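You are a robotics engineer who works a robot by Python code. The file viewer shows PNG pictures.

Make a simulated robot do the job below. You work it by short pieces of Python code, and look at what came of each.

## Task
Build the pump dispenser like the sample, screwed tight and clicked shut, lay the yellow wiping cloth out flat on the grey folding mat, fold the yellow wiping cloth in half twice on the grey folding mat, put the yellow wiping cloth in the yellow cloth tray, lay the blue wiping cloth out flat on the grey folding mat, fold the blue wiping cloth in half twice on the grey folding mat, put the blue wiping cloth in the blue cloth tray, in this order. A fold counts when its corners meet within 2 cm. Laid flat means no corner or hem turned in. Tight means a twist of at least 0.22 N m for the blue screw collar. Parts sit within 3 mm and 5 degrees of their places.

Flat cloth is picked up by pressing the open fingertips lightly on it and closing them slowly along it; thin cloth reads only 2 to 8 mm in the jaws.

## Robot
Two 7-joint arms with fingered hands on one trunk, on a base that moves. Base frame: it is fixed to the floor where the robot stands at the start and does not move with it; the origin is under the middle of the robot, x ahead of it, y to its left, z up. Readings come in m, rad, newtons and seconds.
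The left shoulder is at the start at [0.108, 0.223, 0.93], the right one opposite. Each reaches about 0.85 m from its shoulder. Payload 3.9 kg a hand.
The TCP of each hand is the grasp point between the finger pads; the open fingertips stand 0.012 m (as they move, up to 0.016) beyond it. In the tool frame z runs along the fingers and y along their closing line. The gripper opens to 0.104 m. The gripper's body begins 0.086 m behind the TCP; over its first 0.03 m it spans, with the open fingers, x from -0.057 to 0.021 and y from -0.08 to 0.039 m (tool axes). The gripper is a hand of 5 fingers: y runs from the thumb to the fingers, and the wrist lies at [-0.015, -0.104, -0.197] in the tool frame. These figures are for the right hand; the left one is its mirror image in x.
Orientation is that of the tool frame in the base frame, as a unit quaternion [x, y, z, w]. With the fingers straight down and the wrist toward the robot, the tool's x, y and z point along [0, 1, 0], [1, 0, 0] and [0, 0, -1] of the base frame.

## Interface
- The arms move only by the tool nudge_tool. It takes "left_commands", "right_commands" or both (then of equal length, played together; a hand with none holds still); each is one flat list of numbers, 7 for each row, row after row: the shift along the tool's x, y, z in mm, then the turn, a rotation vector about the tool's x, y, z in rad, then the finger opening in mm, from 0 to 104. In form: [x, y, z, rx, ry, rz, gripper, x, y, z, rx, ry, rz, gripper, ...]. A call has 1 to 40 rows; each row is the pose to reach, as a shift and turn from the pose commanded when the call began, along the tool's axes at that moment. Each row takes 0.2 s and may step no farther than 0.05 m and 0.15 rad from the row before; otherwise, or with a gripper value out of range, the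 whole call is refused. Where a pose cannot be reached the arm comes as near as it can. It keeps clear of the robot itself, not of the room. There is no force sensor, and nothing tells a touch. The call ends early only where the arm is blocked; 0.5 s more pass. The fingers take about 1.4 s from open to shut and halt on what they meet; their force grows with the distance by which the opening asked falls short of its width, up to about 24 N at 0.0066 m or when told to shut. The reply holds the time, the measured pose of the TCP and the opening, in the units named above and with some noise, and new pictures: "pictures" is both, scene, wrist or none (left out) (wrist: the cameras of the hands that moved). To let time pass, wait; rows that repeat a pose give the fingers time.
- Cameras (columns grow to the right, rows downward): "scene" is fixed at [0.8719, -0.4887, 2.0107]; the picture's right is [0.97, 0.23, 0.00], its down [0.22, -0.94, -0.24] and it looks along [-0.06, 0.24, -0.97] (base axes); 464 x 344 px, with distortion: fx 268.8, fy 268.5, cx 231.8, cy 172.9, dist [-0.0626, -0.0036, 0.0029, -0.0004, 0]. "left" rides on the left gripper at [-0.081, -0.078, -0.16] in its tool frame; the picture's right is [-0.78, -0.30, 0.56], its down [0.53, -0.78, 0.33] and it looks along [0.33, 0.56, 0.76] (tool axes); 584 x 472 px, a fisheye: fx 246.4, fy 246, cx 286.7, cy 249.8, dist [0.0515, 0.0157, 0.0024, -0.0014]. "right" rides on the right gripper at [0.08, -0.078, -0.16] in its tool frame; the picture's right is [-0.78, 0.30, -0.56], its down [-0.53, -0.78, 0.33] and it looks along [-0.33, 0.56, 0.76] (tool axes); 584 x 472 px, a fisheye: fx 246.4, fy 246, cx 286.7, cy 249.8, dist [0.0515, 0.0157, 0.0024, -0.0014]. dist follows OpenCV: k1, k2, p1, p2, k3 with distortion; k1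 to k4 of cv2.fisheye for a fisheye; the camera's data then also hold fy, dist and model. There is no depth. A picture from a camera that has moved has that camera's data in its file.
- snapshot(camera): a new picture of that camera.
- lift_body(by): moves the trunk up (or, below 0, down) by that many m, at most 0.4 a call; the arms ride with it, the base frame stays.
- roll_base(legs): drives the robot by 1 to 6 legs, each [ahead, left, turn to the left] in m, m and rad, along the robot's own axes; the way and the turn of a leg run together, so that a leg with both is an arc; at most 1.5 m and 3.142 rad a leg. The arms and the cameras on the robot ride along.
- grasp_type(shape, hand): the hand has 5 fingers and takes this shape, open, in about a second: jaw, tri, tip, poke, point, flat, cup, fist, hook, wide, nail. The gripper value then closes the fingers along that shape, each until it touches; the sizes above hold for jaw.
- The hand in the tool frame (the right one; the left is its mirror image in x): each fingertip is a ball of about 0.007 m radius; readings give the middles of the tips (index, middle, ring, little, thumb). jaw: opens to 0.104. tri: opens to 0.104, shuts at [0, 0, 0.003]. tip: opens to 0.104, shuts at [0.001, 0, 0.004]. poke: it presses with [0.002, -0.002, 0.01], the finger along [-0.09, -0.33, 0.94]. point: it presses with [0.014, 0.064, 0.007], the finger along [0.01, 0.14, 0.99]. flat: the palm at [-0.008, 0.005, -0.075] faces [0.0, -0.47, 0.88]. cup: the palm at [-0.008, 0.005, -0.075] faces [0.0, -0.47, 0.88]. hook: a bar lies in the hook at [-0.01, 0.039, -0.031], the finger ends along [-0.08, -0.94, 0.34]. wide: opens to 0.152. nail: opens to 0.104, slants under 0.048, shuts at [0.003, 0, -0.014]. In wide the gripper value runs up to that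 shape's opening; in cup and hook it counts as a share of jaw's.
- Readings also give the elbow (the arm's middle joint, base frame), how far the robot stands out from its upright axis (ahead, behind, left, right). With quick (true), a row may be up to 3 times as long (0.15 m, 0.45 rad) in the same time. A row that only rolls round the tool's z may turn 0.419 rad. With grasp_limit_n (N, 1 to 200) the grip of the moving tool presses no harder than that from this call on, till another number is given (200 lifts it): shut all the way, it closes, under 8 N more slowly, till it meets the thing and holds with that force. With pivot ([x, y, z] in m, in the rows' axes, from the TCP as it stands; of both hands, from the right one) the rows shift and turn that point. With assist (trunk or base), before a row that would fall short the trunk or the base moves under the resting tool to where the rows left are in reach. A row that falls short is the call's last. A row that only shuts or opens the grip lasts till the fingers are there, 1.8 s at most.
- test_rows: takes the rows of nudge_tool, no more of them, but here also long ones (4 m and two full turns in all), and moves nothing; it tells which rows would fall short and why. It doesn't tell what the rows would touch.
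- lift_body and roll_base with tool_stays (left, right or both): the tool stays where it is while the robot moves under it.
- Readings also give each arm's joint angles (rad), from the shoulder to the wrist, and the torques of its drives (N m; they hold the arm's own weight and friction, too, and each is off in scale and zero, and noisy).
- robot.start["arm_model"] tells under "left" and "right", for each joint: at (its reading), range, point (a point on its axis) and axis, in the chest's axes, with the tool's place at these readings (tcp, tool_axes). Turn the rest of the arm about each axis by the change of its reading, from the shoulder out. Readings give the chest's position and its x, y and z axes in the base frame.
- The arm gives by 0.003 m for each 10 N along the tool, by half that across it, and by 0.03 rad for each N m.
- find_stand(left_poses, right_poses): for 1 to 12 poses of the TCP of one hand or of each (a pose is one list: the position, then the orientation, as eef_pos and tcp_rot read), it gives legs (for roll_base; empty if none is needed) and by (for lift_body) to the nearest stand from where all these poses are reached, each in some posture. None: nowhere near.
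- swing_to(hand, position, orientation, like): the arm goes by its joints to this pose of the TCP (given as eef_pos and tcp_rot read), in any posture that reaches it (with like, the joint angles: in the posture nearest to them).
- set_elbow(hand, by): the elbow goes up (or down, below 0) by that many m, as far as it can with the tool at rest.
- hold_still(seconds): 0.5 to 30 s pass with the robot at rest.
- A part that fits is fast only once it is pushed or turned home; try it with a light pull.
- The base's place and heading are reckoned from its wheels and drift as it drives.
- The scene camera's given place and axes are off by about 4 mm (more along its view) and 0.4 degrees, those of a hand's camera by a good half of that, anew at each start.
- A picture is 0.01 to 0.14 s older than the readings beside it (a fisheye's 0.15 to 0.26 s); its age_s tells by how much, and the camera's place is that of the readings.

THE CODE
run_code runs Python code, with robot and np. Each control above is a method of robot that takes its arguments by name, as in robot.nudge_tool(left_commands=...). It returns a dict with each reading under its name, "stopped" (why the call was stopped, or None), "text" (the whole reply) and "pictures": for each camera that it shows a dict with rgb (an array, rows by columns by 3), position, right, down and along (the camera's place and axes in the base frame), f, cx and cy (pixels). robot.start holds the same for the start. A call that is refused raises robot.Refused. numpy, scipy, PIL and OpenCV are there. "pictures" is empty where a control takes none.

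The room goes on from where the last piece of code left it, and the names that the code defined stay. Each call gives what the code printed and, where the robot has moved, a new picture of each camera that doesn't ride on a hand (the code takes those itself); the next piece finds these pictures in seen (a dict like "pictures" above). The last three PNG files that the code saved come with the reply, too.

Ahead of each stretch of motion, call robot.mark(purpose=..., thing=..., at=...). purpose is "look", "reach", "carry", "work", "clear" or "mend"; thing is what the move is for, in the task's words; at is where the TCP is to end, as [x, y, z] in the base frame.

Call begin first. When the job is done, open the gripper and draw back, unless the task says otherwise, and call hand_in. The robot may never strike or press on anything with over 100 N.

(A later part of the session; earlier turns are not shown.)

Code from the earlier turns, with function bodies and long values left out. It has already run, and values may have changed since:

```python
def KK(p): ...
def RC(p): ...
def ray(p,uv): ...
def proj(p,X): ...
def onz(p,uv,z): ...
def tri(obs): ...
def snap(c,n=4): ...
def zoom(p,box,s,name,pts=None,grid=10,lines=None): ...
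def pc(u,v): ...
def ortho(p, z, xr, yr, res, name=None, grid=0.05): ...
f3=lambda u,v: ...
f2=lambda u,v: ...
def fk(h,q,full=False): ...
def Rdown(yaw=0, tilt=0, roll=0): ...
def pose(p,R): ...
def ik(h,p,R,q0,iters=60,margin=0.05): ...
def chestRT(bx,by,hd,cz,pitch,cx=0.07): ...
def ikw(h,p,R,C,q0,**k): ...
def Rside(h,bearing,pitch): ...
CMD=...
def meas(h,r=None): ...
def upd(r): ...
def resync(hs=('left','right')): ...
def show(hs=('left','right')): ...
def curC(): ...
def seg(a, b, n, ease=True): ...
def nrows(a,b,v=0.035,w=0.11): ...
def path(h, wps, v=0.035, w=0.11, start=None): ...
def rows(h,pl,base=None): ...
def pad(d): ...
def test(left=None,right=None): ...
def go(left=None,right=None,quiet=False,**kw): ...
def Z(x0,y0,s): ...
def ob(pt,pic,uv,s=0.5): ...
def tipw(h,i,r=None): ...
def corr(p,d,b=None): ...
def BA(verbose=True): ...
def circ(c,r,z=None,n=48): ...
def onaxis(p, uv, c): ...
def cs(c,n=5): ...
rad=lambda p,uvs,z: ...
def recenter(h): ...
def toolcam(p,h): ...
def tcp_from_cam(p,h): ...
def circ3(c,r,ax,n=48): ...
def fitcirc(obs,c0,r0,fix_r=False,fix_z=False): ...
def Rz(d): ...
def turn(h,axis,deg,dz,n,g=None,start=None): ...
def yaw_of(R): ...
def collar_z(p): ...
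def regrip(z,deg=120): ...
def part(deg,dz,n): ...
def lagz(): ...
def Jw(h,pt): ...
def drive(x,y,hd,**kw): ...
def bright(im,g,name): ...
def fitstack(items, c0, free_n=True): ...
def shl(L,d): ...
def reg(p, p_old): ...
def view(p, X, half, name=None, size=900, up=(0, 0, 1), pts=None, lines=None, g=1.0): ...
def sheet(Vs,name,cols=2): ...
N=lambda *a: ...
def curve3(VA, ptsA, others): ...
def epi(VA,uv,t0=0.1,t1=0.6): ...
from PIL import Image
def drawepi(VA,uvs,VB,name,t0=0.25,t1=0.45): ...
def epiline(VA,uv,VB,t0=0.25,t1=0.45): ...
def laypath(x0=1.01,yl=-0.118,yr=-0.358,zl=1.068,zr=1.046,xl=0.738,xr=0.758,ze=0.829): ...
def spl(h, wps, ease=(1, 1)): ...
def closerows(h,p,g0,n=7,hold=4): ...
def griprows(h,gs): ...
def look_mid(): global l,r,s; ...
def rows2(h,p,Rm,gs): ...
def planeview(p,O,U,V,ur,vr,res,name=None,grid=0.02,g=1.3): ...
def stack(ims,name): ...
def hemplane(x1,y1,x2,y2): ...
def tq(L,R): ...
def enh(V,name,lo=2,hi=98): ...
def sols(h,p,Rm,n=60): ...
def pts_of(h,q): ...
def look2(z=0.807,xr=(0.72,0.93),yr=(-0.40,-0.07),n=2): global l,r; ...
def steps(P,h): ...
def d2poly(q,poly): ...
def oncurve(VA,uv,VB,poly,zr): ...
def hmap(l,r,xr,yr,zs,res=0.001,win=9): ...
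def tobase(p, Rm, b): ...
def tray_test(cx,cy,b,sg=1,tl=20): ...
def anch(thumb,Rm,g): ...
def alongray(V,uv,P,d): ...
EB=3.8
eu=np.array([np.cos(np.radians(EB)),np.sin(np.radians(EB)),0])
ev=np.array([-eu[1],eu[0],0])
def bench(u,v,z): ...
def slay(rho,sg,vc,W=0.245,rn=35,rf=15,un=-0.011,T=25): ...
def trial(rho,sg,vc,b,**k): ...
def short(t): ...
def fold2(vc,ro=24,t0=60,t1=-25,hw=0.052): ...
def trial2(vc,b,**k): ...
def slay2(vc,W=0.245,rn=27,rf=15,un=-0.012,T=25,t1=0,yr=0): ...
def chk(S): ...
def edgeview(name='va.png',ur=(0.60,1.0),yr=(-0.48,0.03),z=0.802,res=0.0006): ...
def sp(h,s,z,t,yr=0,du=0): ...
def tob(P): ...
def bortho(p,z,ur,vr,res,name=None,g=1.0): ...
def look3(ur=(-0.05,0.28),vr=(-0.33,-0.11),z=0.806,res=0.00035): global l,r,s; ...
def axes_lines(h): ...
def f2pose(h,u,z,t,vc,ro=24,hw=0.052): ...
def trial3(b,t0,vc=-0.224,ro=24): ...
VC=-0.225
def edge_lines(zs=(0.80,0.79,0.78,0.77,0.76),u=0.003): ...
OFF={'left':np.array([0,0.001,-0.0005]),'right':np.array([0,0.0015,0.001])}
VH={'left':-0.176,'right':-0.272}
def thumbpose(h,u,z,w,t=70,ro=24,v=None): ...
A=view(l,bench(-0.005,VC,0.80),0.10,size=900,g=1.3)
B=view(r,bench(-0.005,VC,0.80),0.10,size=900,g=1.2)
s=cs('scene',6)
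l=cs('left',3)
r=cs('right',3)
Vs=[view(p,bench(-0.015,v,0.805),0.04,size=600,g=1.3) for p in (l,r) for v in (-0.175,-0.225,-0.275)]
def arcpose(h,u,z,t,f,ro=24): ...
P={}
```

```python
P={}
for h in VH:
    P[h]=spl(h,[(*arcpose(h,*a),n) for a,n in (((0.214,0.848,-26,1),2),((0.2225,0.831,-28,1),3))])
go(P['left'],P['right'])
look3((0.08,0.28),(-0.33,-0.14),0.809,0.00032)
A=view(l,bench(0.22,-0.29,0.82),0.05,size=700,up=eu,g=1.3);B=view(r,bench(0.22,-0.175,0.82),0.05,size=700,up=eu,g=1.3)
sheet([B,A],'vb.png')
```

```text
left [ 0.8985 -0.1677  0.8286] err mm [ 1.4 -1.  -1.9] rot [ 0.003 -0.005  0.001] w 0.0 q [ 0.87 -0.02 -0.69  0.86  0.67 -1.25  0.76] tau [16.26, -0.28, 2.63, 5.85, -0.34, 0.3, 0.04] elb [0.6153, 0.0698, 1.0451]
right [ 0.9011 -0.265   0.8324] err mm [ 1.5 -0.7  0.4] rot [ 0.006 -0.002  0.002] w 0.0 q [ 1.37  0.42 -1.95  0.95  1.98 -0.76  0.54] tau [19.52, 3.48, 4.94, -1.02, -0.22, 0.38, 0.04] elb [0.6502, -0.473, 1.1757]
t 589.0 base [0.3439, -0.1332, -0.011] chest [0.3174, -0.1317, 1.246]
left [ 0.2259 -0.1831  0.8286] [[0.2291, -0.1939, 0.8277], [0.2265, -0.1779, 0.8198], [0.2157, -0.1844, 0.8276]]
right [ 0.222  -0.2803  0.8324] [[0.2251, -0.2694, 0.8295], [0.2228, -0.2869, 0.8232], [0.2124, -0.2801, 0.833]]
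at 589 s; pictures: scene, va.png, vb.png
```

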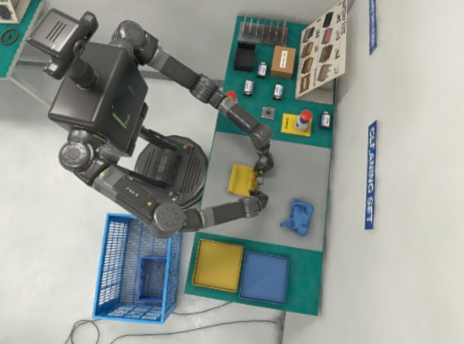

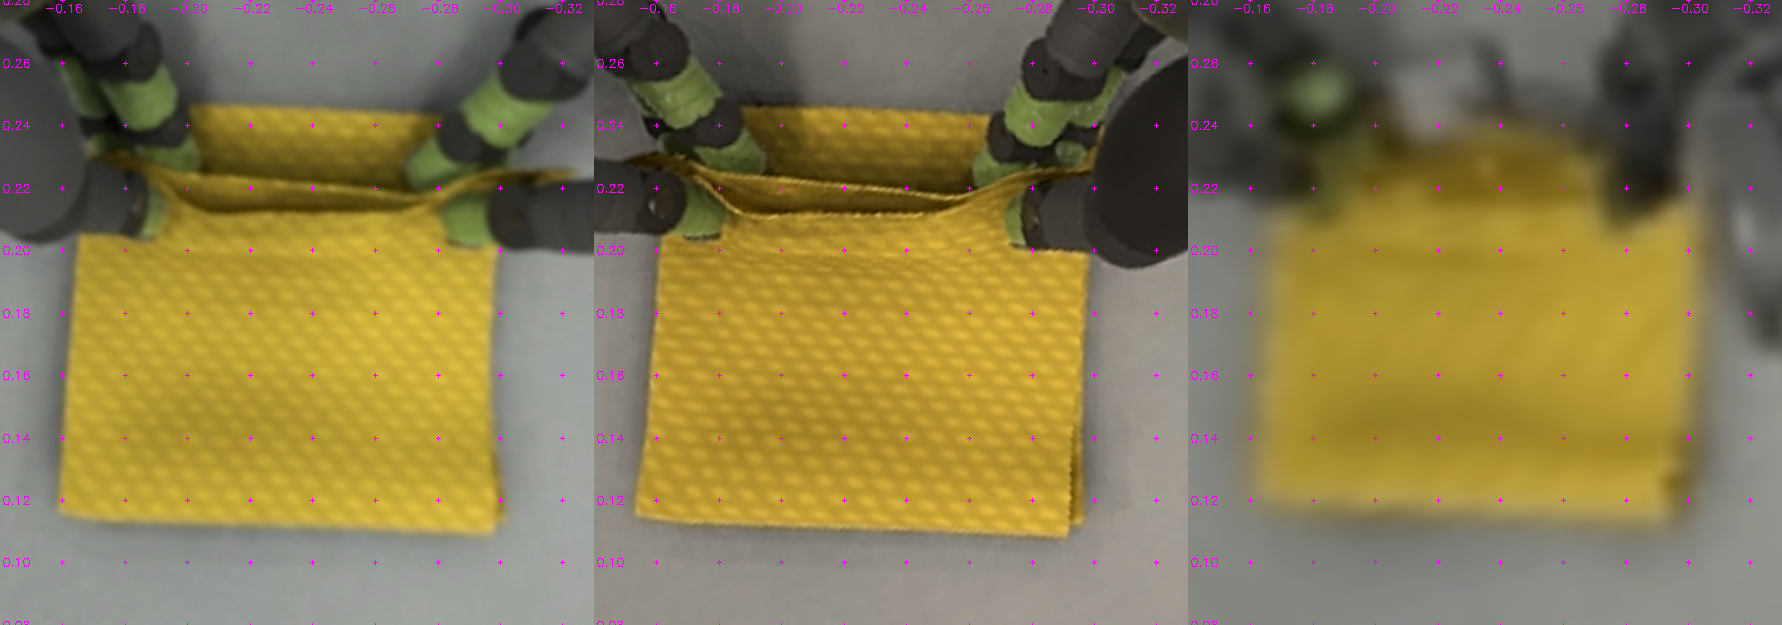

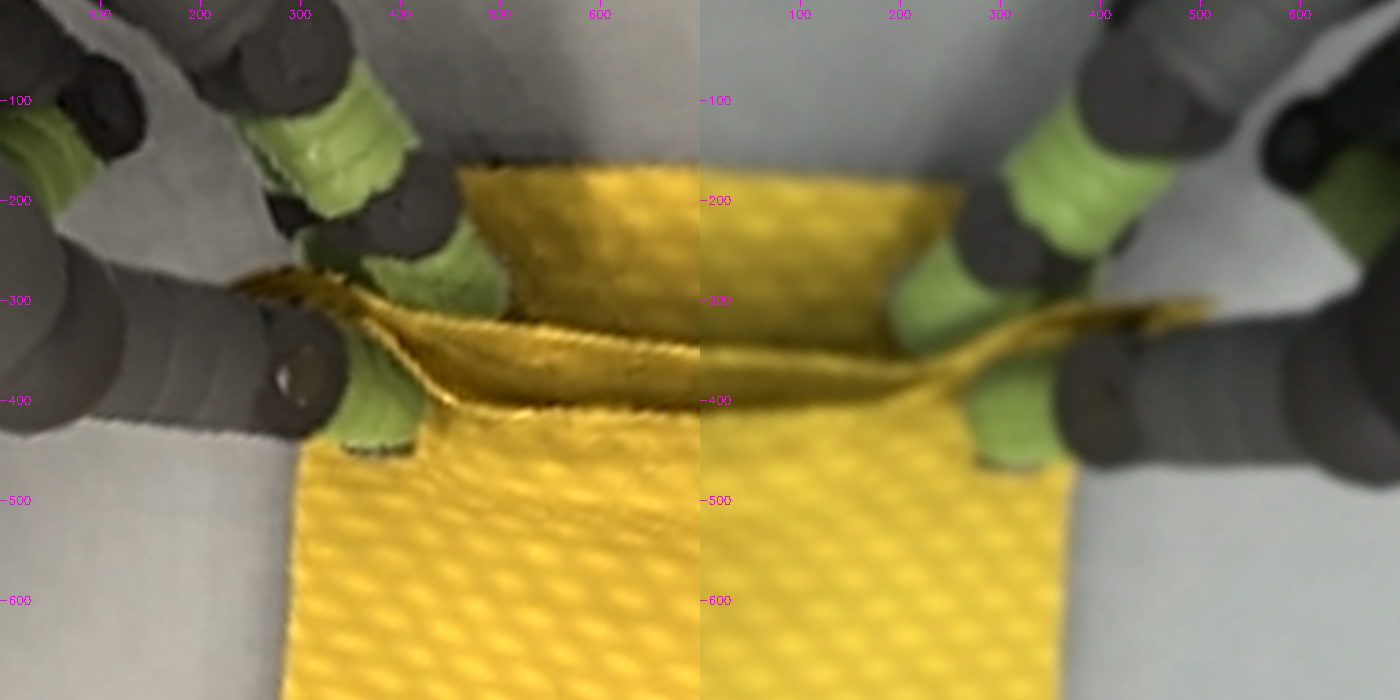

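```python
robot.mark(purpose='clear',thing='yellow wiping cloth',at=bench(0.25,-0.232,0.90).round(3).tolist())
def thumbpose2(h,u,v,z,w,t,ro=24,yaw=EB-2):
    sn=1 if h=='left' else -1;Rm=Rdown(yaw,t,-sn*ro)
    return bench(u,v,z)-Rm@[0,-(w/2000+0.007),0.003]+OFF[h],Rm,w
P={}
for h,v,du,dz in (('left',-0.1845,0.002,0.001),('right',-0.2805,-0.002,-0.001)):
    sn=1 if h=='left' else -1
    W=[(*thumbpose2(h,u+du,v+sn*dv,z+dz,w,t),n) for u,dv,z,w,t,n in ((0.2145,0,0.829,16,-20,3),(0.224,0,0.826,30,-5,3),(0.247,0,0.824,30,5,3),(0.266,0,0.828,30,7,2),(0.268,0.01,0.86,30,9,2),(0.245,0.03,0.90,30,12,3))]
    P[h]=spl(h,W);print(steps(P[h],h),min(tob(p+R@[x,g/2000+0.007,0.004])[2] for p,R,g in P[h] for x in (-0.009,0.009)))
go(P['left'],P['right'])
look3((0.08,0.28),(-0.33,-0.14),0.809,0.00032)
Image.fromarray(np.hstack([l['rgb'],r['rgb']])).save('vb.png')
```

```text
(np.float64(0.02041449212299724), 0.0872664625997165) 0.8149410769760166
(np.float64(0.020303354232122914), 0.08726646259971663) 0.8144410769760165
left [ 0.9373 -0.1388  0.9096] err mm [-1.3 -3.9  1.8] rot [0.001 0.001 0.002] w 0.0296 q [ 0.67  0.21 -0.75  1.47  0.23 -0.95  0.94] tau [14.21, -0.44, 4.26, 5.95, -0.4, 0.98, 0.08] elb [0.5676, 0.142, 0.9956]
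right [ 0.9445 -0.2939  0.9083] err mm [-0.5 -1.1  1. ] rot [ 0.001 -0.    -0.005] w 0.0305 q [ 1.31  0.77 -1.75  1.49  0.62 -0.38  1.45] tau [16.03, 2.73, 7.9, 1.12, -0.26, 0.62, 0.07] elb [0.5884, -0.5702, 1.1735]
t 593.4 base [0.3439, -0.1332, -0.011] chest [0.3168, -0.1331, 1.243]
left [ 0.2665 -0.1568  0.9096] [[0.2875, -0.1666, 0.9138], [0.2895, -0.1511, 0.9069], [0.2449, -0.1568, 0.9022]]
right [ 0.2634 -0.312   0.9083] [[0.2854, -0.3028, 0.913], [0.2858, -0.3194, 0.9064], [0.2421, -0.3101, 0.901]]
at 593 s; pictures: scene, va.png, vb.png
```

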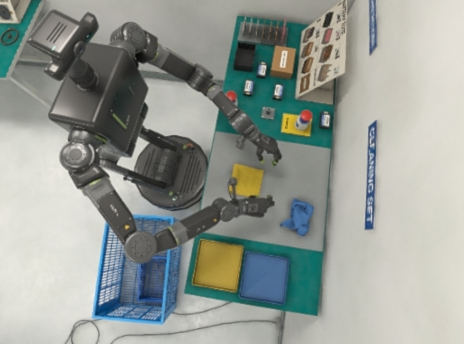

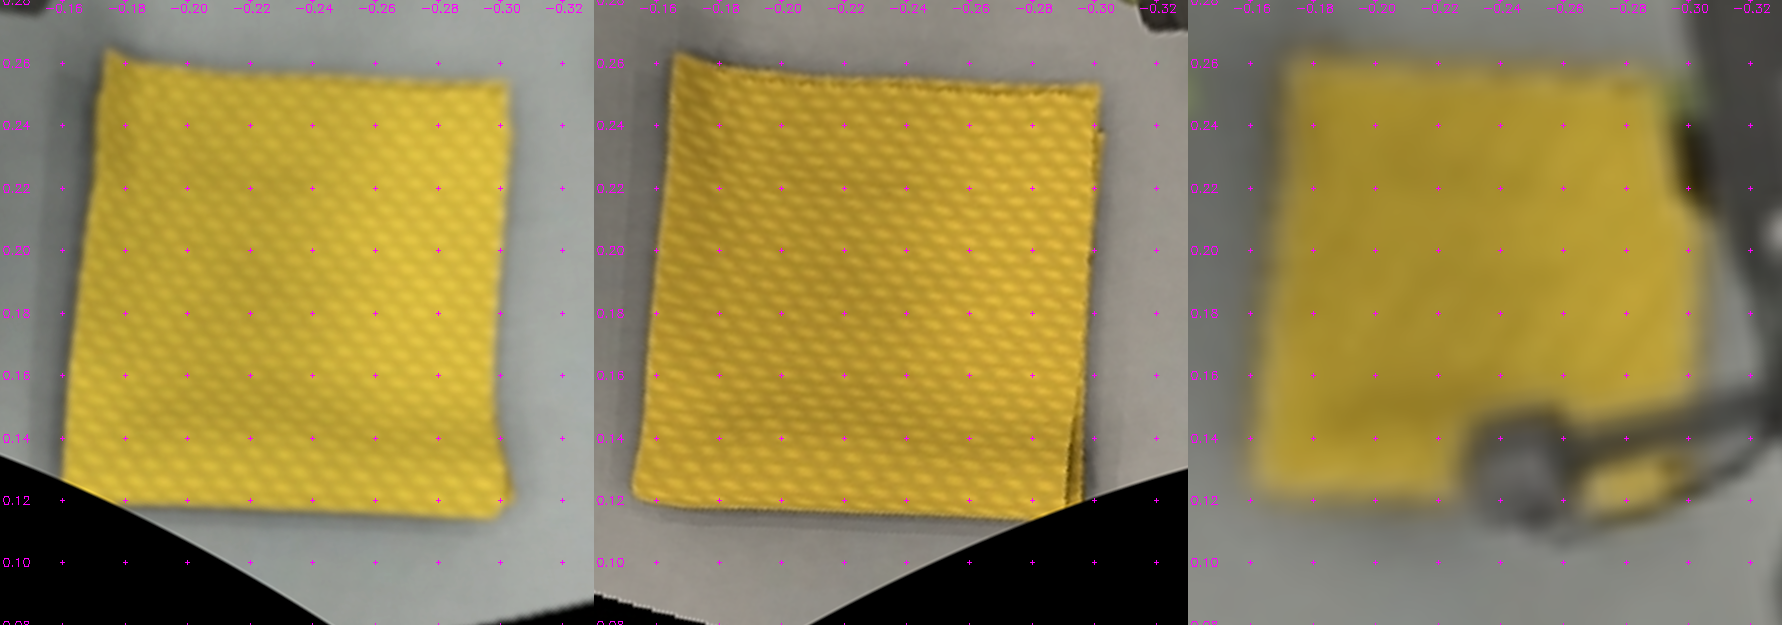

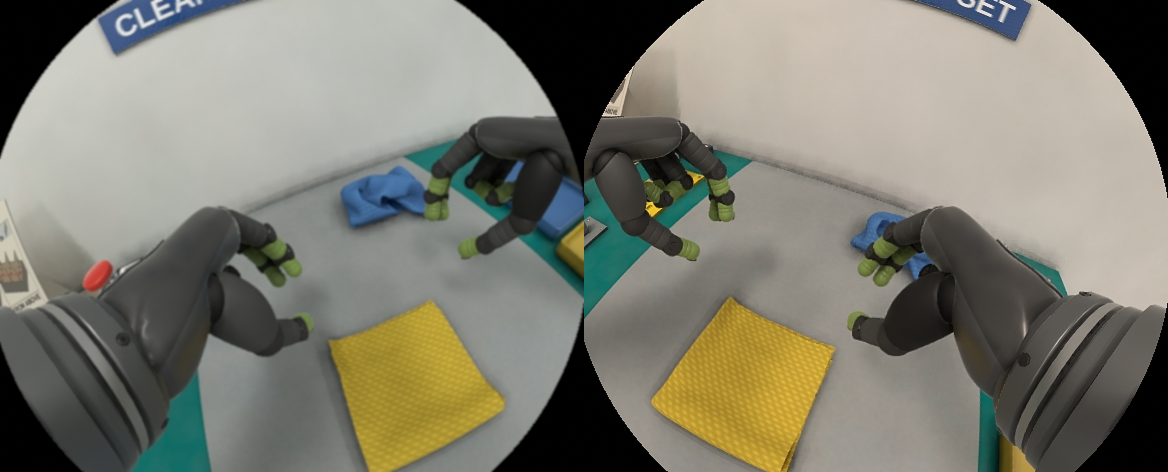

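```python
l=cs('left',6);r=cs('right',6)
pts=[bench(0.25,-0.17,0.815),bench(0.248,-0.30,0.808),bench(0.125,-0.295,0.812)]
VL=[view(l,X,0.025,size=560,up=eu,g=1.15) for X in pts];VR=[view(r,X,0.025,size=560,up=eu,g=1.15) for X in pts]
sheet(VL+VR,'va.png',3);print(tob(l['position']),tob(r['position']))
```

```text
[ 0.1548 -0.1612  1.0671] [ 0.1488 -0.2985  1.067 ]
at 593 s; pictures: va.png
```

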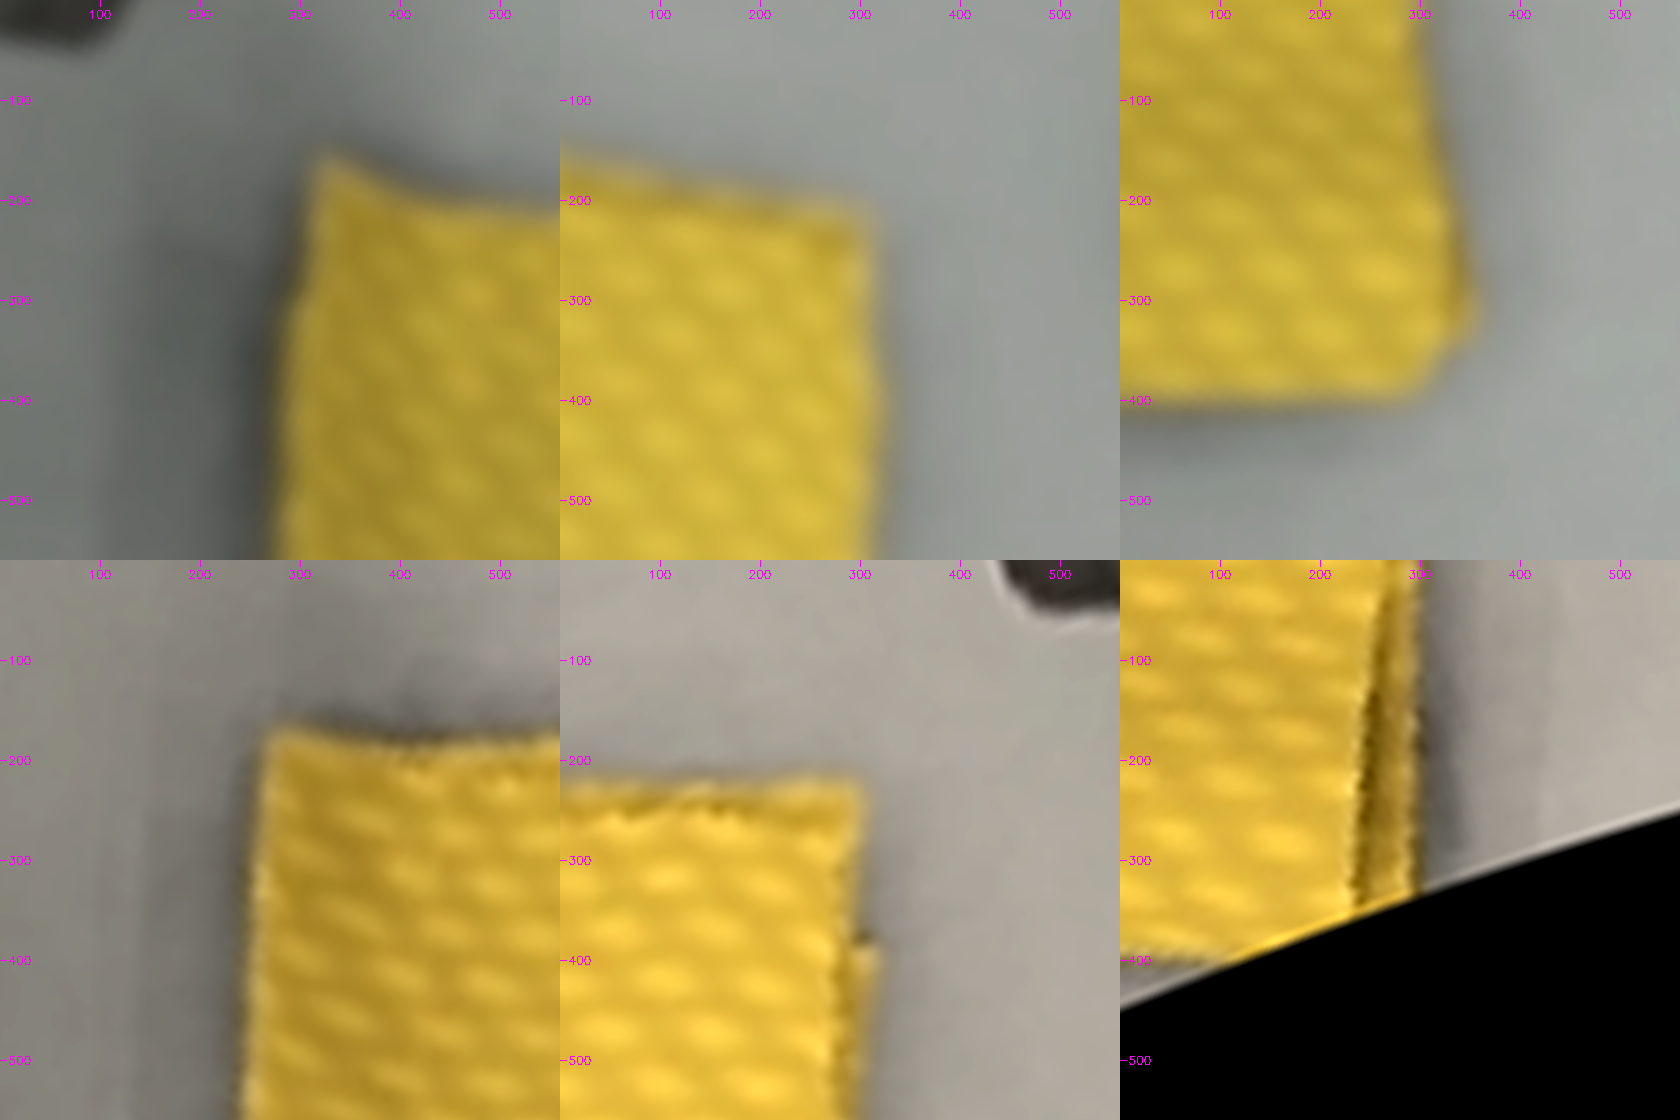

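```python
print('far-left top',tob(tri([(VL[0],(322,152)),(VR[0],(272,165))])[0]))
print('far-right upper inner',tob(tri([(VL[1],(312,210)),(VR[1],(302,218))])[0]), tob(onz(VR[1],(302,218),0.806)))
print('far-right upper outer',tob(onz(VR[1],(282,255),0.809)))
print('far-right lower inner',tob(onz(VR[1],(320,382),0.805)))
s=cs('scene',8)
A=bortho(s,0.805,(0.0,0.56),(-0.78,-0.12),0.0007)
Image.fromarray(A).save('va.png')
```

```text
far-left top [ 0.2582 -0.1734  0.8234]
far-right upper inner [ 0.2537 -0.302   0.8101] [ 0.2548 -0.302   0.806 ]
far-right upper outer [ 0.25   -0.3002  0.809 ]
far-right lower inner [ 0.2394 -0.3036  0.805 ]
at 593 s; pictures: va.png
```

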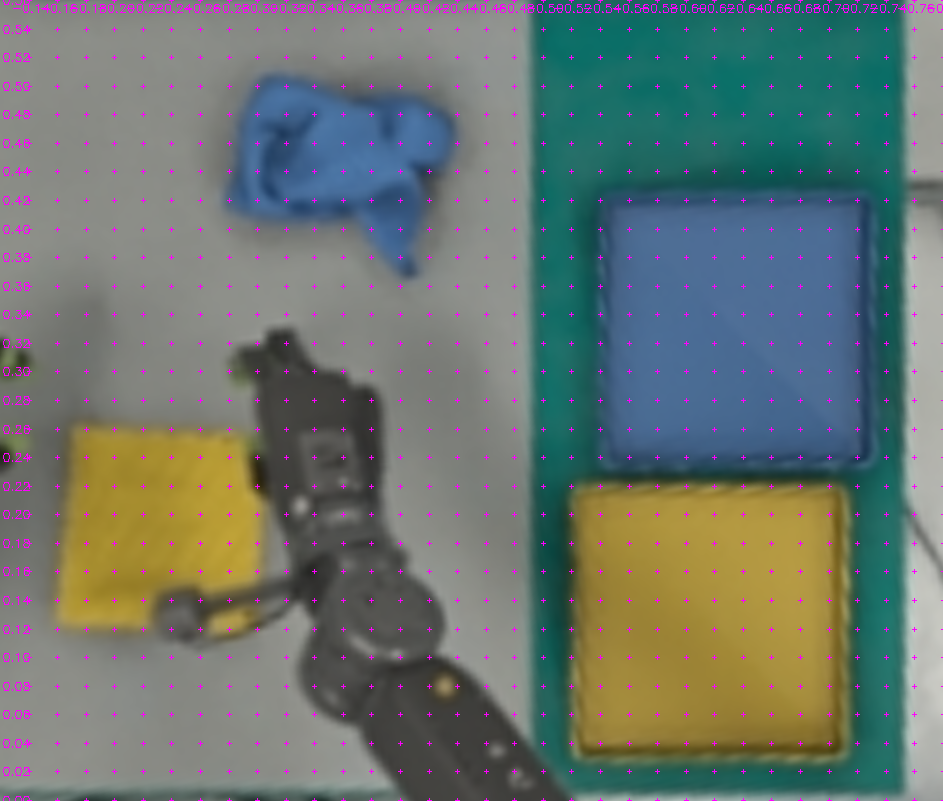

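```python
robot.mark(purpose='work',thing='yellow wiping cloth, evening its corners',at=bench(0.125,-0.228,0.82).round(3).tolist())
def fingpose(h,u,v,z,w,t,ro=0,yaw=EB-2):
    Rm=Rdown(yaw,t,ro)
    return bench(u,v,z)-Rm@[0,(w/2000+0.007),0.004]+OFF[h],Rm,w
R_=spl('right',[(*fingpose('right',0.185,-0.25,0.87,48,4,5),6),(*fingpose('right',0.167,-0.232,0.83,50,2),3),(*fingpose('right',0.166,-0.231,0.8135,50,2),2)])
sv=CMD['right'];CMD['right']=R_[-1]
R_+=spl('right',[(*fingpose('right',0.1555,-0.2275,0.8135,50,2),4),(*fingpose('right',0.1555,-0.2275,0.8135,50,2),1),(*fingpose('right',0.157,-0.2275,0.832,50,4),2)])
CMD['right']=sv
L_=spl('left',[(bench(0.25,-0.07,0.92),None,30,6)])
print(steps(R_,'right'),tq(L_,R_))
go(L_,R_)
look3((0.08,0.28),(-0.33,-0.14),0.809,0.00032)
Image.fromarray(np.hstack([l['rgb'],r['rgb']])).save('vb.png')
```

```text
(np.float64(0.027185564365415048), 0.059926659401189825) every row is in reach
left [ 0.9142 -0.053   0.9205] err mm [-0.9  0.3  0.5] rot [-0.     0.002  0.001] w 0.0296 q [ 0.6   0.44 -0.69  1.67  0.39 -0.97  0.9 ] tau [13.66, 1.43, 4.69, 5.34, -0.24, 1.13, 0.06] elb [0.5398, 0.2166, 1.0]
right [ 0.8007 -0.2174  0.8333] err mm [ 0.2 -1.3 -1.5] rot [ 0.     0.003 -0.   ] w 0.0495 q [ 1.22  0.55 -1.86  1.85  0.36 -1.19  1.67] tau [14.36, 1.94, 6.85, 2.41, -0.72, 0.1, 0.03] elb [0.6195, -0.5111, 1.1377]
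t 597.9 base [0.3439, -0.1332, -0.011] chest [0.3169, -0.1316, 1.2414]
left [ 0.2491 -0.0697  0.9205] [[0.2701, -0.0795, 0.9247], [0.2722, -0.064, 0.9178], [0.2276, -0.0696, 0.9131]]
right [ 0.125  -0.2262  0.8333] [[0.1578, -0.2178, 0.8316], [0.1574, -0.2351, 0.8316], [0.093, -0.2266, 0.8287]]
at 598 s; pictures: scene, va.png, vb.png
```

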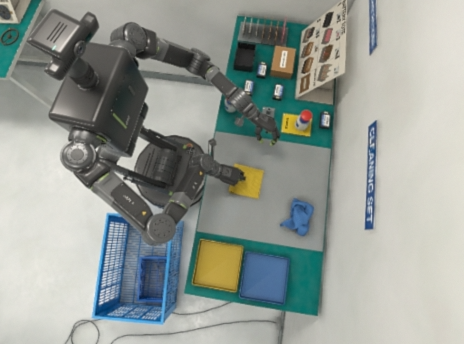

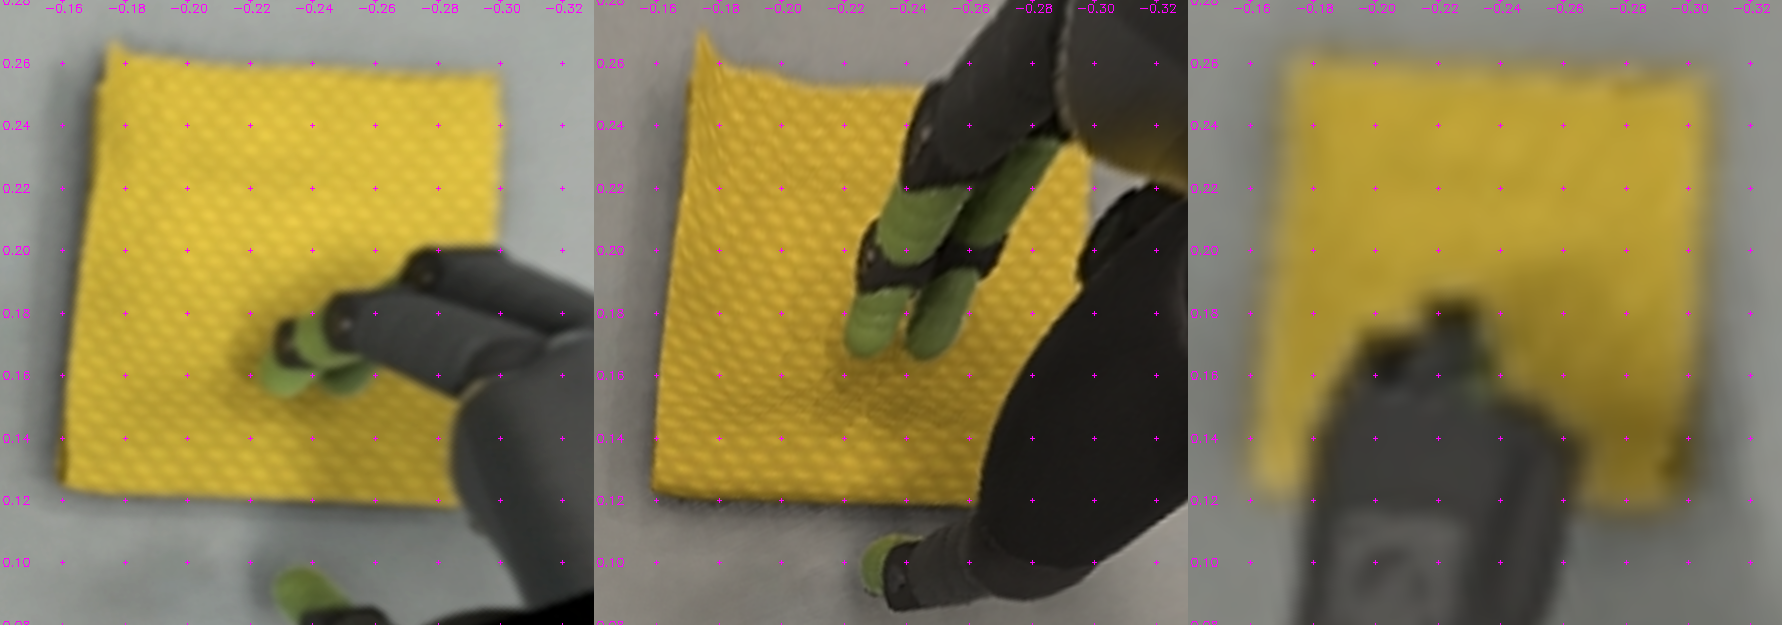

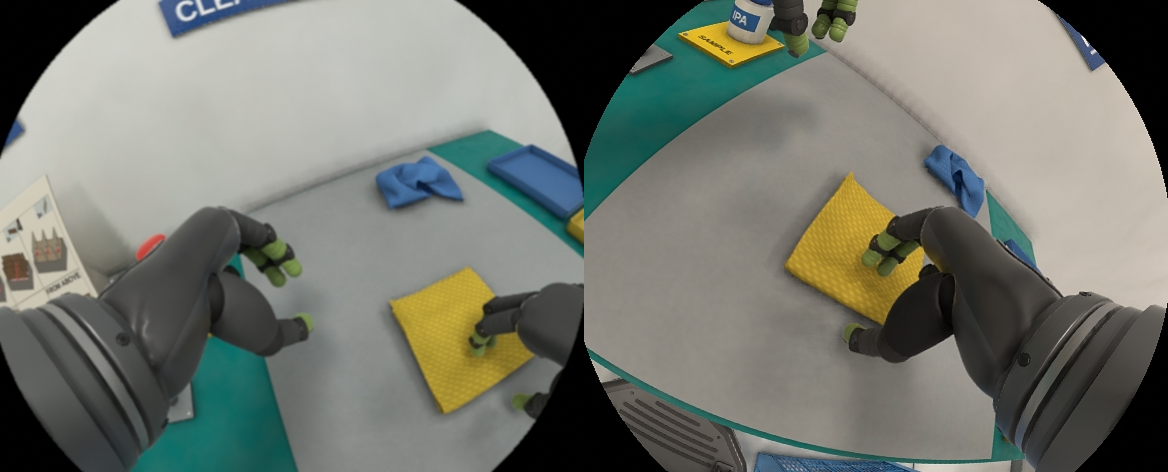

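```python
l0,r0,s0=l,r,s
R_=spl('right',[(*fingpose('right',0.166,-0.231,0.822,50,0),2),(*fingpose('right',0.167,-0.231,0.810,50,-3),2)])
sv=CMD['right'];CMD['right']=R_[-1]
R_+=spl('right',[(*fingpose('right',0.167,-0.231,0.810,50,-3),1),(*fingpose('right',0.156,-0.2275,0.810,50,-3),4)])
CMD['right']=sv
go(None,R_)
l=cs('left',5);r=cs('right',4);s=cs('scene',6)
k=dict(z=0.809,ur=(0.09,0.28),vr=(-0.32,-0.14),res=0.00032)
Image.fromarray(np.vstack([np.hstack([bortho(p,**k) for p in ps]) for ps in ((l0,r0,s0),(l,r,s))])).save('va.png')
print([np.round(tob(tipw('right',i)),4).tolist() for i in (0,1,4)])
```

```text
right [ 0.8001 -0.2181  0.8171] err mm [ 0.1 -1.9  0.4] rot [ 0.004 -0.007  0.002] w 0.0501 q [ 1.23  0.52 -1.86  1.76  0.51 -1.12  1.59] tau [13.91, 1.55, 6.33, 2.0, -0.29, 0.0, 0.05] elb [0.6247, -0.5041, 1.1376]
t 600.2 base [0.3439, -0.1332, -0.011] chest [0.317, -0.1316, 1.2414]
[[0.1567, -0.2184, 0.8118], [0.1568, -0.2369, 0.8123], [0.092, -0.2273, 0.8161]]
at 601 s; pictures: scene, va.png
```

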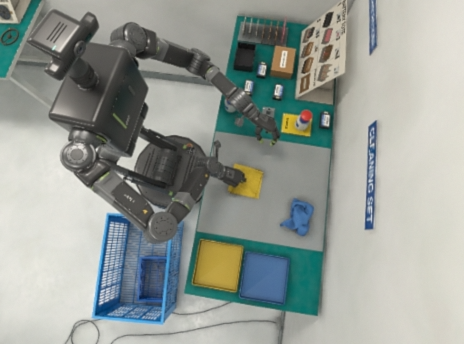

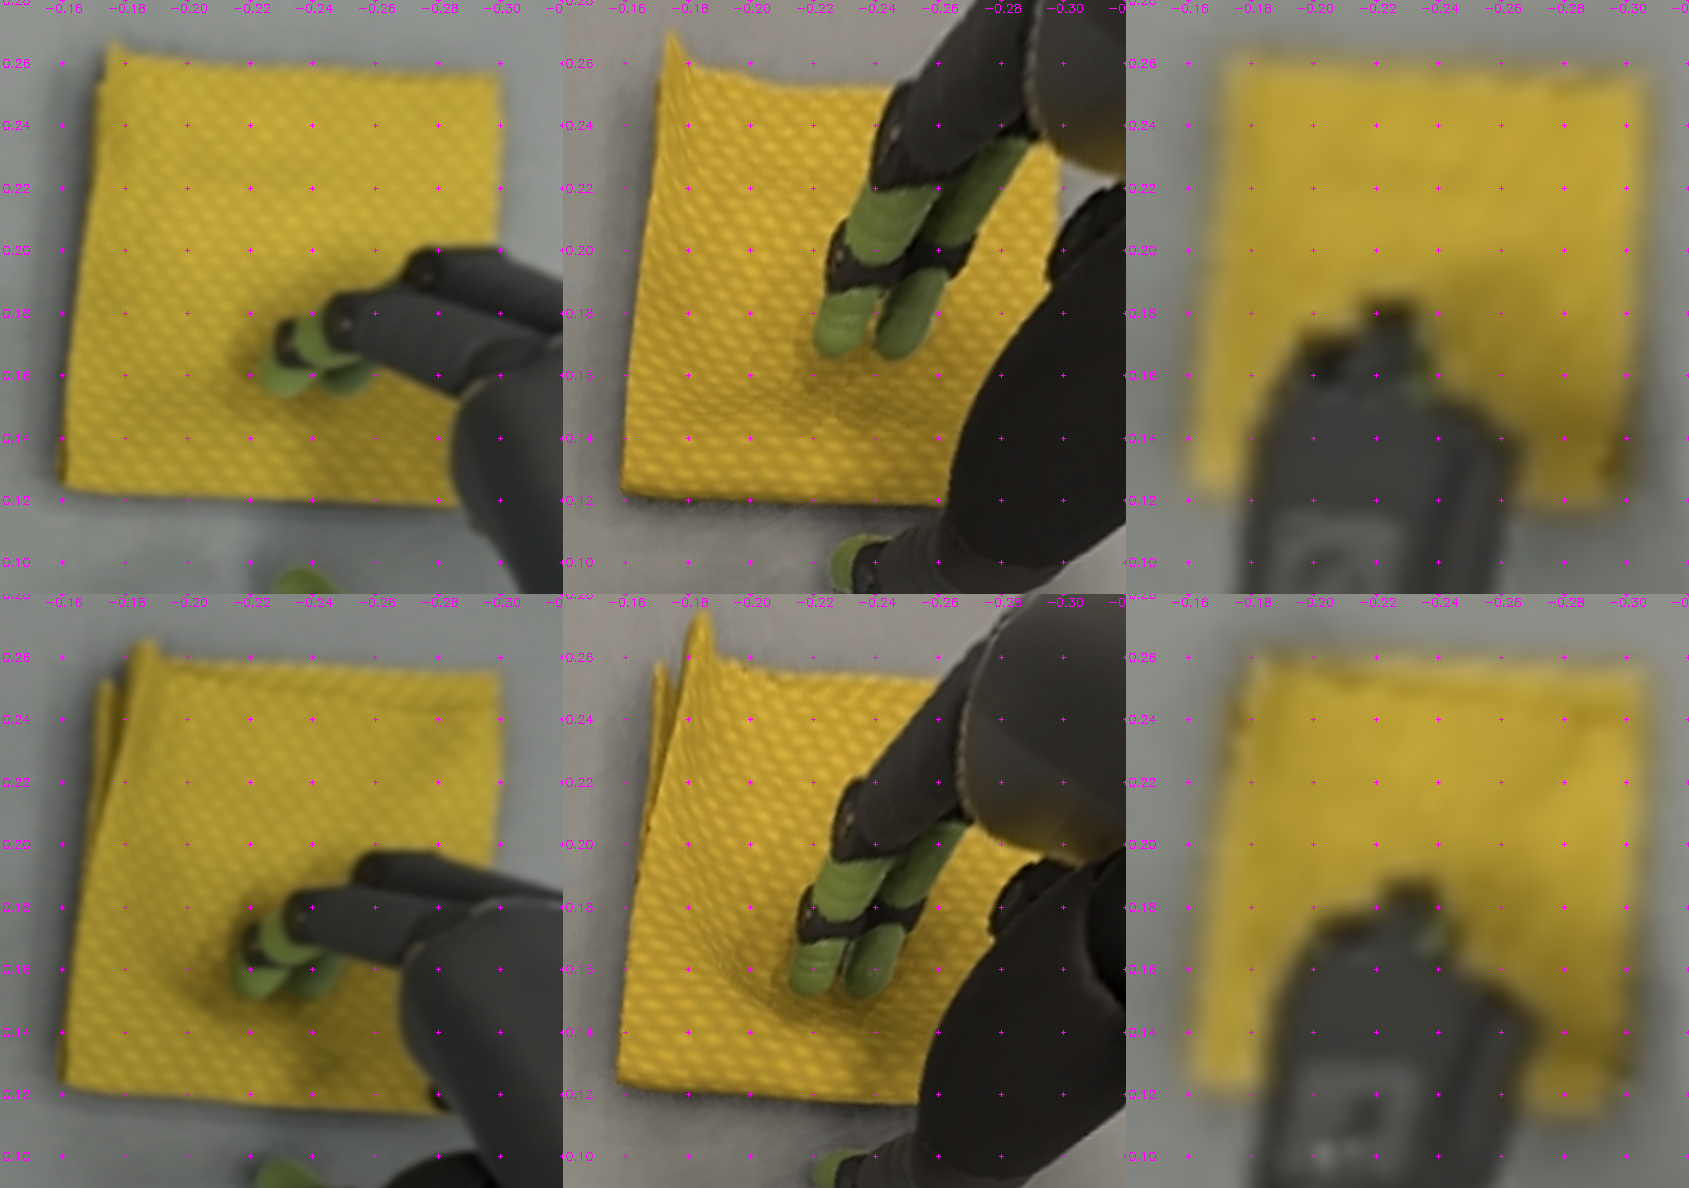

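```python
def thpose(h,u,v,z,w,t,ro=0,yaw=EB-2):
    Rm=Rdown(yaw,t,ro)
    return bench(u,v,z)-Rm@[0,-(w/2000+0.007),0.003]+OFF[h],Rm,w
R_=spl('right',[(*fingpose('right',0.160,-0.229,0.832,50,0),2),(*thpose('right',0.19,-0.262,0.848,40,9),4),(*thpose('right',0.250,-0.287,0.828,36,15),4)])
print(steps(R_,'right'))
go(None,R_)
l=cs('left',5);r=cs('right',4);s=cs('scene',6)
k=dict(z=0.807,ur=(0.09,0.28),vr=(-0.32,-0.14),res=0.00032)
Image.fromarray(np.hstack([bortho(p,**k) for p in (l,r,s)])).save('va.png')
print([np.round(tob(tipw('right',i)),4).tolist() for i in (0,1,4)],tob(r['position']))
```

```text
(np.float64(0.03070131285643129), 0.03926990816987245)
right [ 0.9522 -0.2689  0.8392] err mm [-0.6 -1.3  0.8] rot [0.003 0.002 0.   ] w 0.0349 q [ 1.23  0.5  -1.81  1.38  0.26 -0.8   1.58] tau [16.68, 2.07, 7.21, 1.46, -0.68, 0.06, 0.11] elb [0.6258, -0.4978, 1.1375]
t 603.2 base [0.3439, -0.1332, -0.011] chest [0.3161, -0.1327, 1.2439]
[[0.2984, -0.279, 0.8425], [0.2972, -0.2981, 0.8411], [0.2478, -0.2866, 0.8287]] [ 0.1596 -0.2023  0.9749]
at 603 s; pictures: scene, va.png
```

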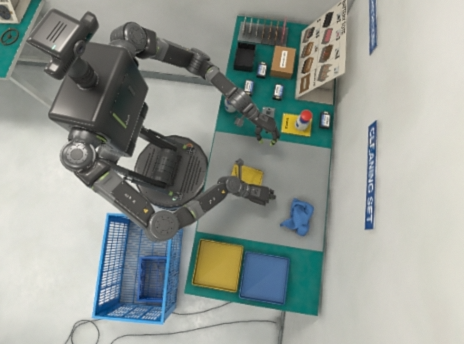

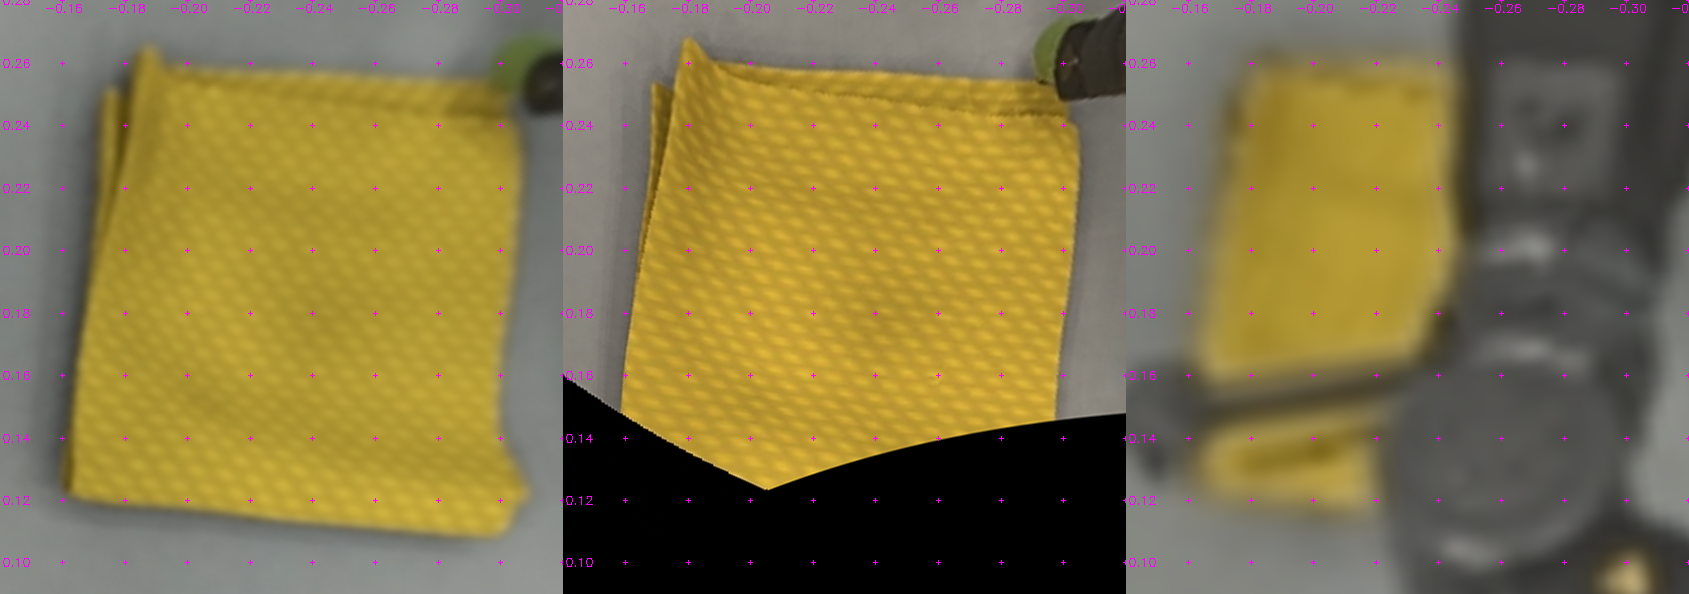

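```python
R_=spl('right',[(*thpose('right',0.2515,-0.288,0.817,36,15),1),(*thpose('right',0.2515,-0.288,0.8085,36,15),2)])
sv=CMD['right'];CMD['right']=R_[-1]
R_+=spl('right',[(*thpose('right',0.2515,-0.288,0.8085,36,15),1),(*thpose('right',0.2415,-0.2815,0.8095,36,15),4),(*thpose('right',0.2415,-0.2815,0.8095,36,15),1),(*thpose('right',0.243,-0.2815,0.834,36,15),2)])
CMD['right']=sv
go(None,R_)
l=cs('left',5);r=cs('right',4);s=cs('scene',6)
Image.fromarray(np.hstack([bortho(p,**k) for p in (l,r,s)])).save('va.png')
print([np.round(tob(tipw('right',i)),4).tolist() for i in (0,1,4)],tob(r['position']))
```

```text
right [ 0.9447 -0.2641  0.8451] err mm [-0.8 -1.6  0.7] rot [0.003 0.002 0.   ] w 0.0364 q [ 1.23  0.52 -1.8   1.43  0.26 -0.84  1.59] tau [17.24, 1.72, 7.15, 1.07, -0.59, 0.13, 0.02] elb [0.6268, -0.501, 1.1418]
t 605.8 base [0.3439, -0.1332, -0.011] chest [0.3159, -0.1326, 1.2441]
[[0.2912, -0.2737, 0.8484], [0.2901, -0.2928, 0.847], [0.2406, -0.2813, 0.8346]] [ 0.1512 -0.1951  0.9797]
at 606 s; pictures: scene, va.png
```

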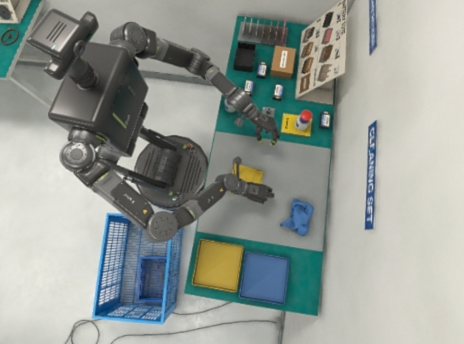

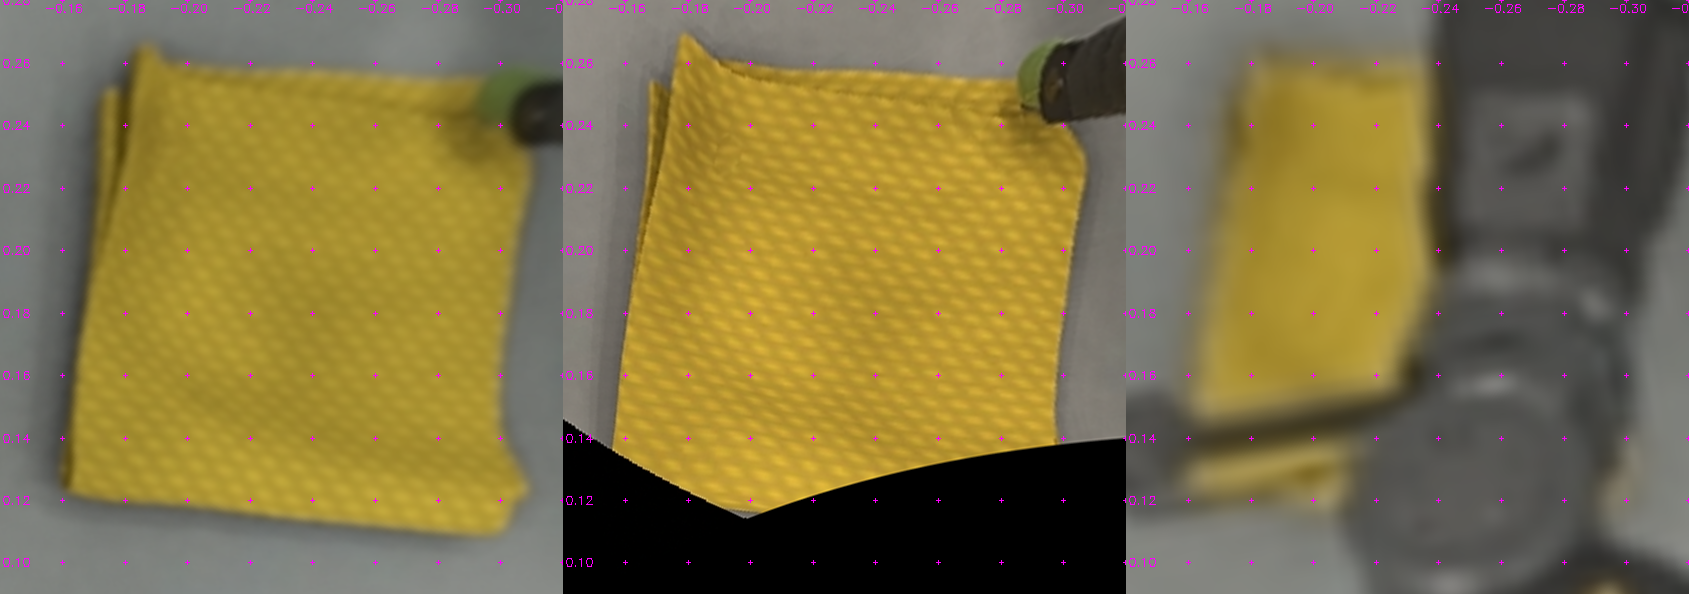

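```python
robot.mark(purpose='reach',thing='crease of the folded yellow wiping cloth',at=bench(0.13,-0.23,0.82).round(3).tolist())
R_=spl('right',[(*fingpose('right',0.22,-0.255,0.856,44,10),3),(*fingpose('right',0.155,-0.230,0.842,48,5),4)])
go(None,R_)
l=cs('left',8);r=cs('right',4);s=cs('scene',8)
Image.fromarray(np.hstack([bortho(p,**k) for p in (l,r,s)])).save('va.png')
A=view(l,bench(0.235,-0.295,0.808),0.035,size=600,up=eu,g=1.2);B=view(s,bench(0.235,-0.295,0.808),0.035,size=600,up=eu);C=view(r,bench(0.235,-0.19,0.808),0.045,size=600,g=1.2)
sheet([A,B,C],'vb.png',3)
```

```text
right [ 0.8004 -0.2206  0.8434] err mm [ 0.7 -1.9 -0.9] rot [ 0.002 -0.    -0.007] w 0.047 q [ 1.21  0.57 -1.83  1.88  0.34 -1.22  1.66] tau [14.37, 2.08, 6.81, 2.65, -0.79, 0.05, 0.11] elb [0.6173, -0.5167, 1.1339]
t 607.6 base [0.3439, -0.1332, -0.011] chest [0.3162, -0.1313, 1.2425]
at 608 s; pictures: scene, va.png, vb.png
```

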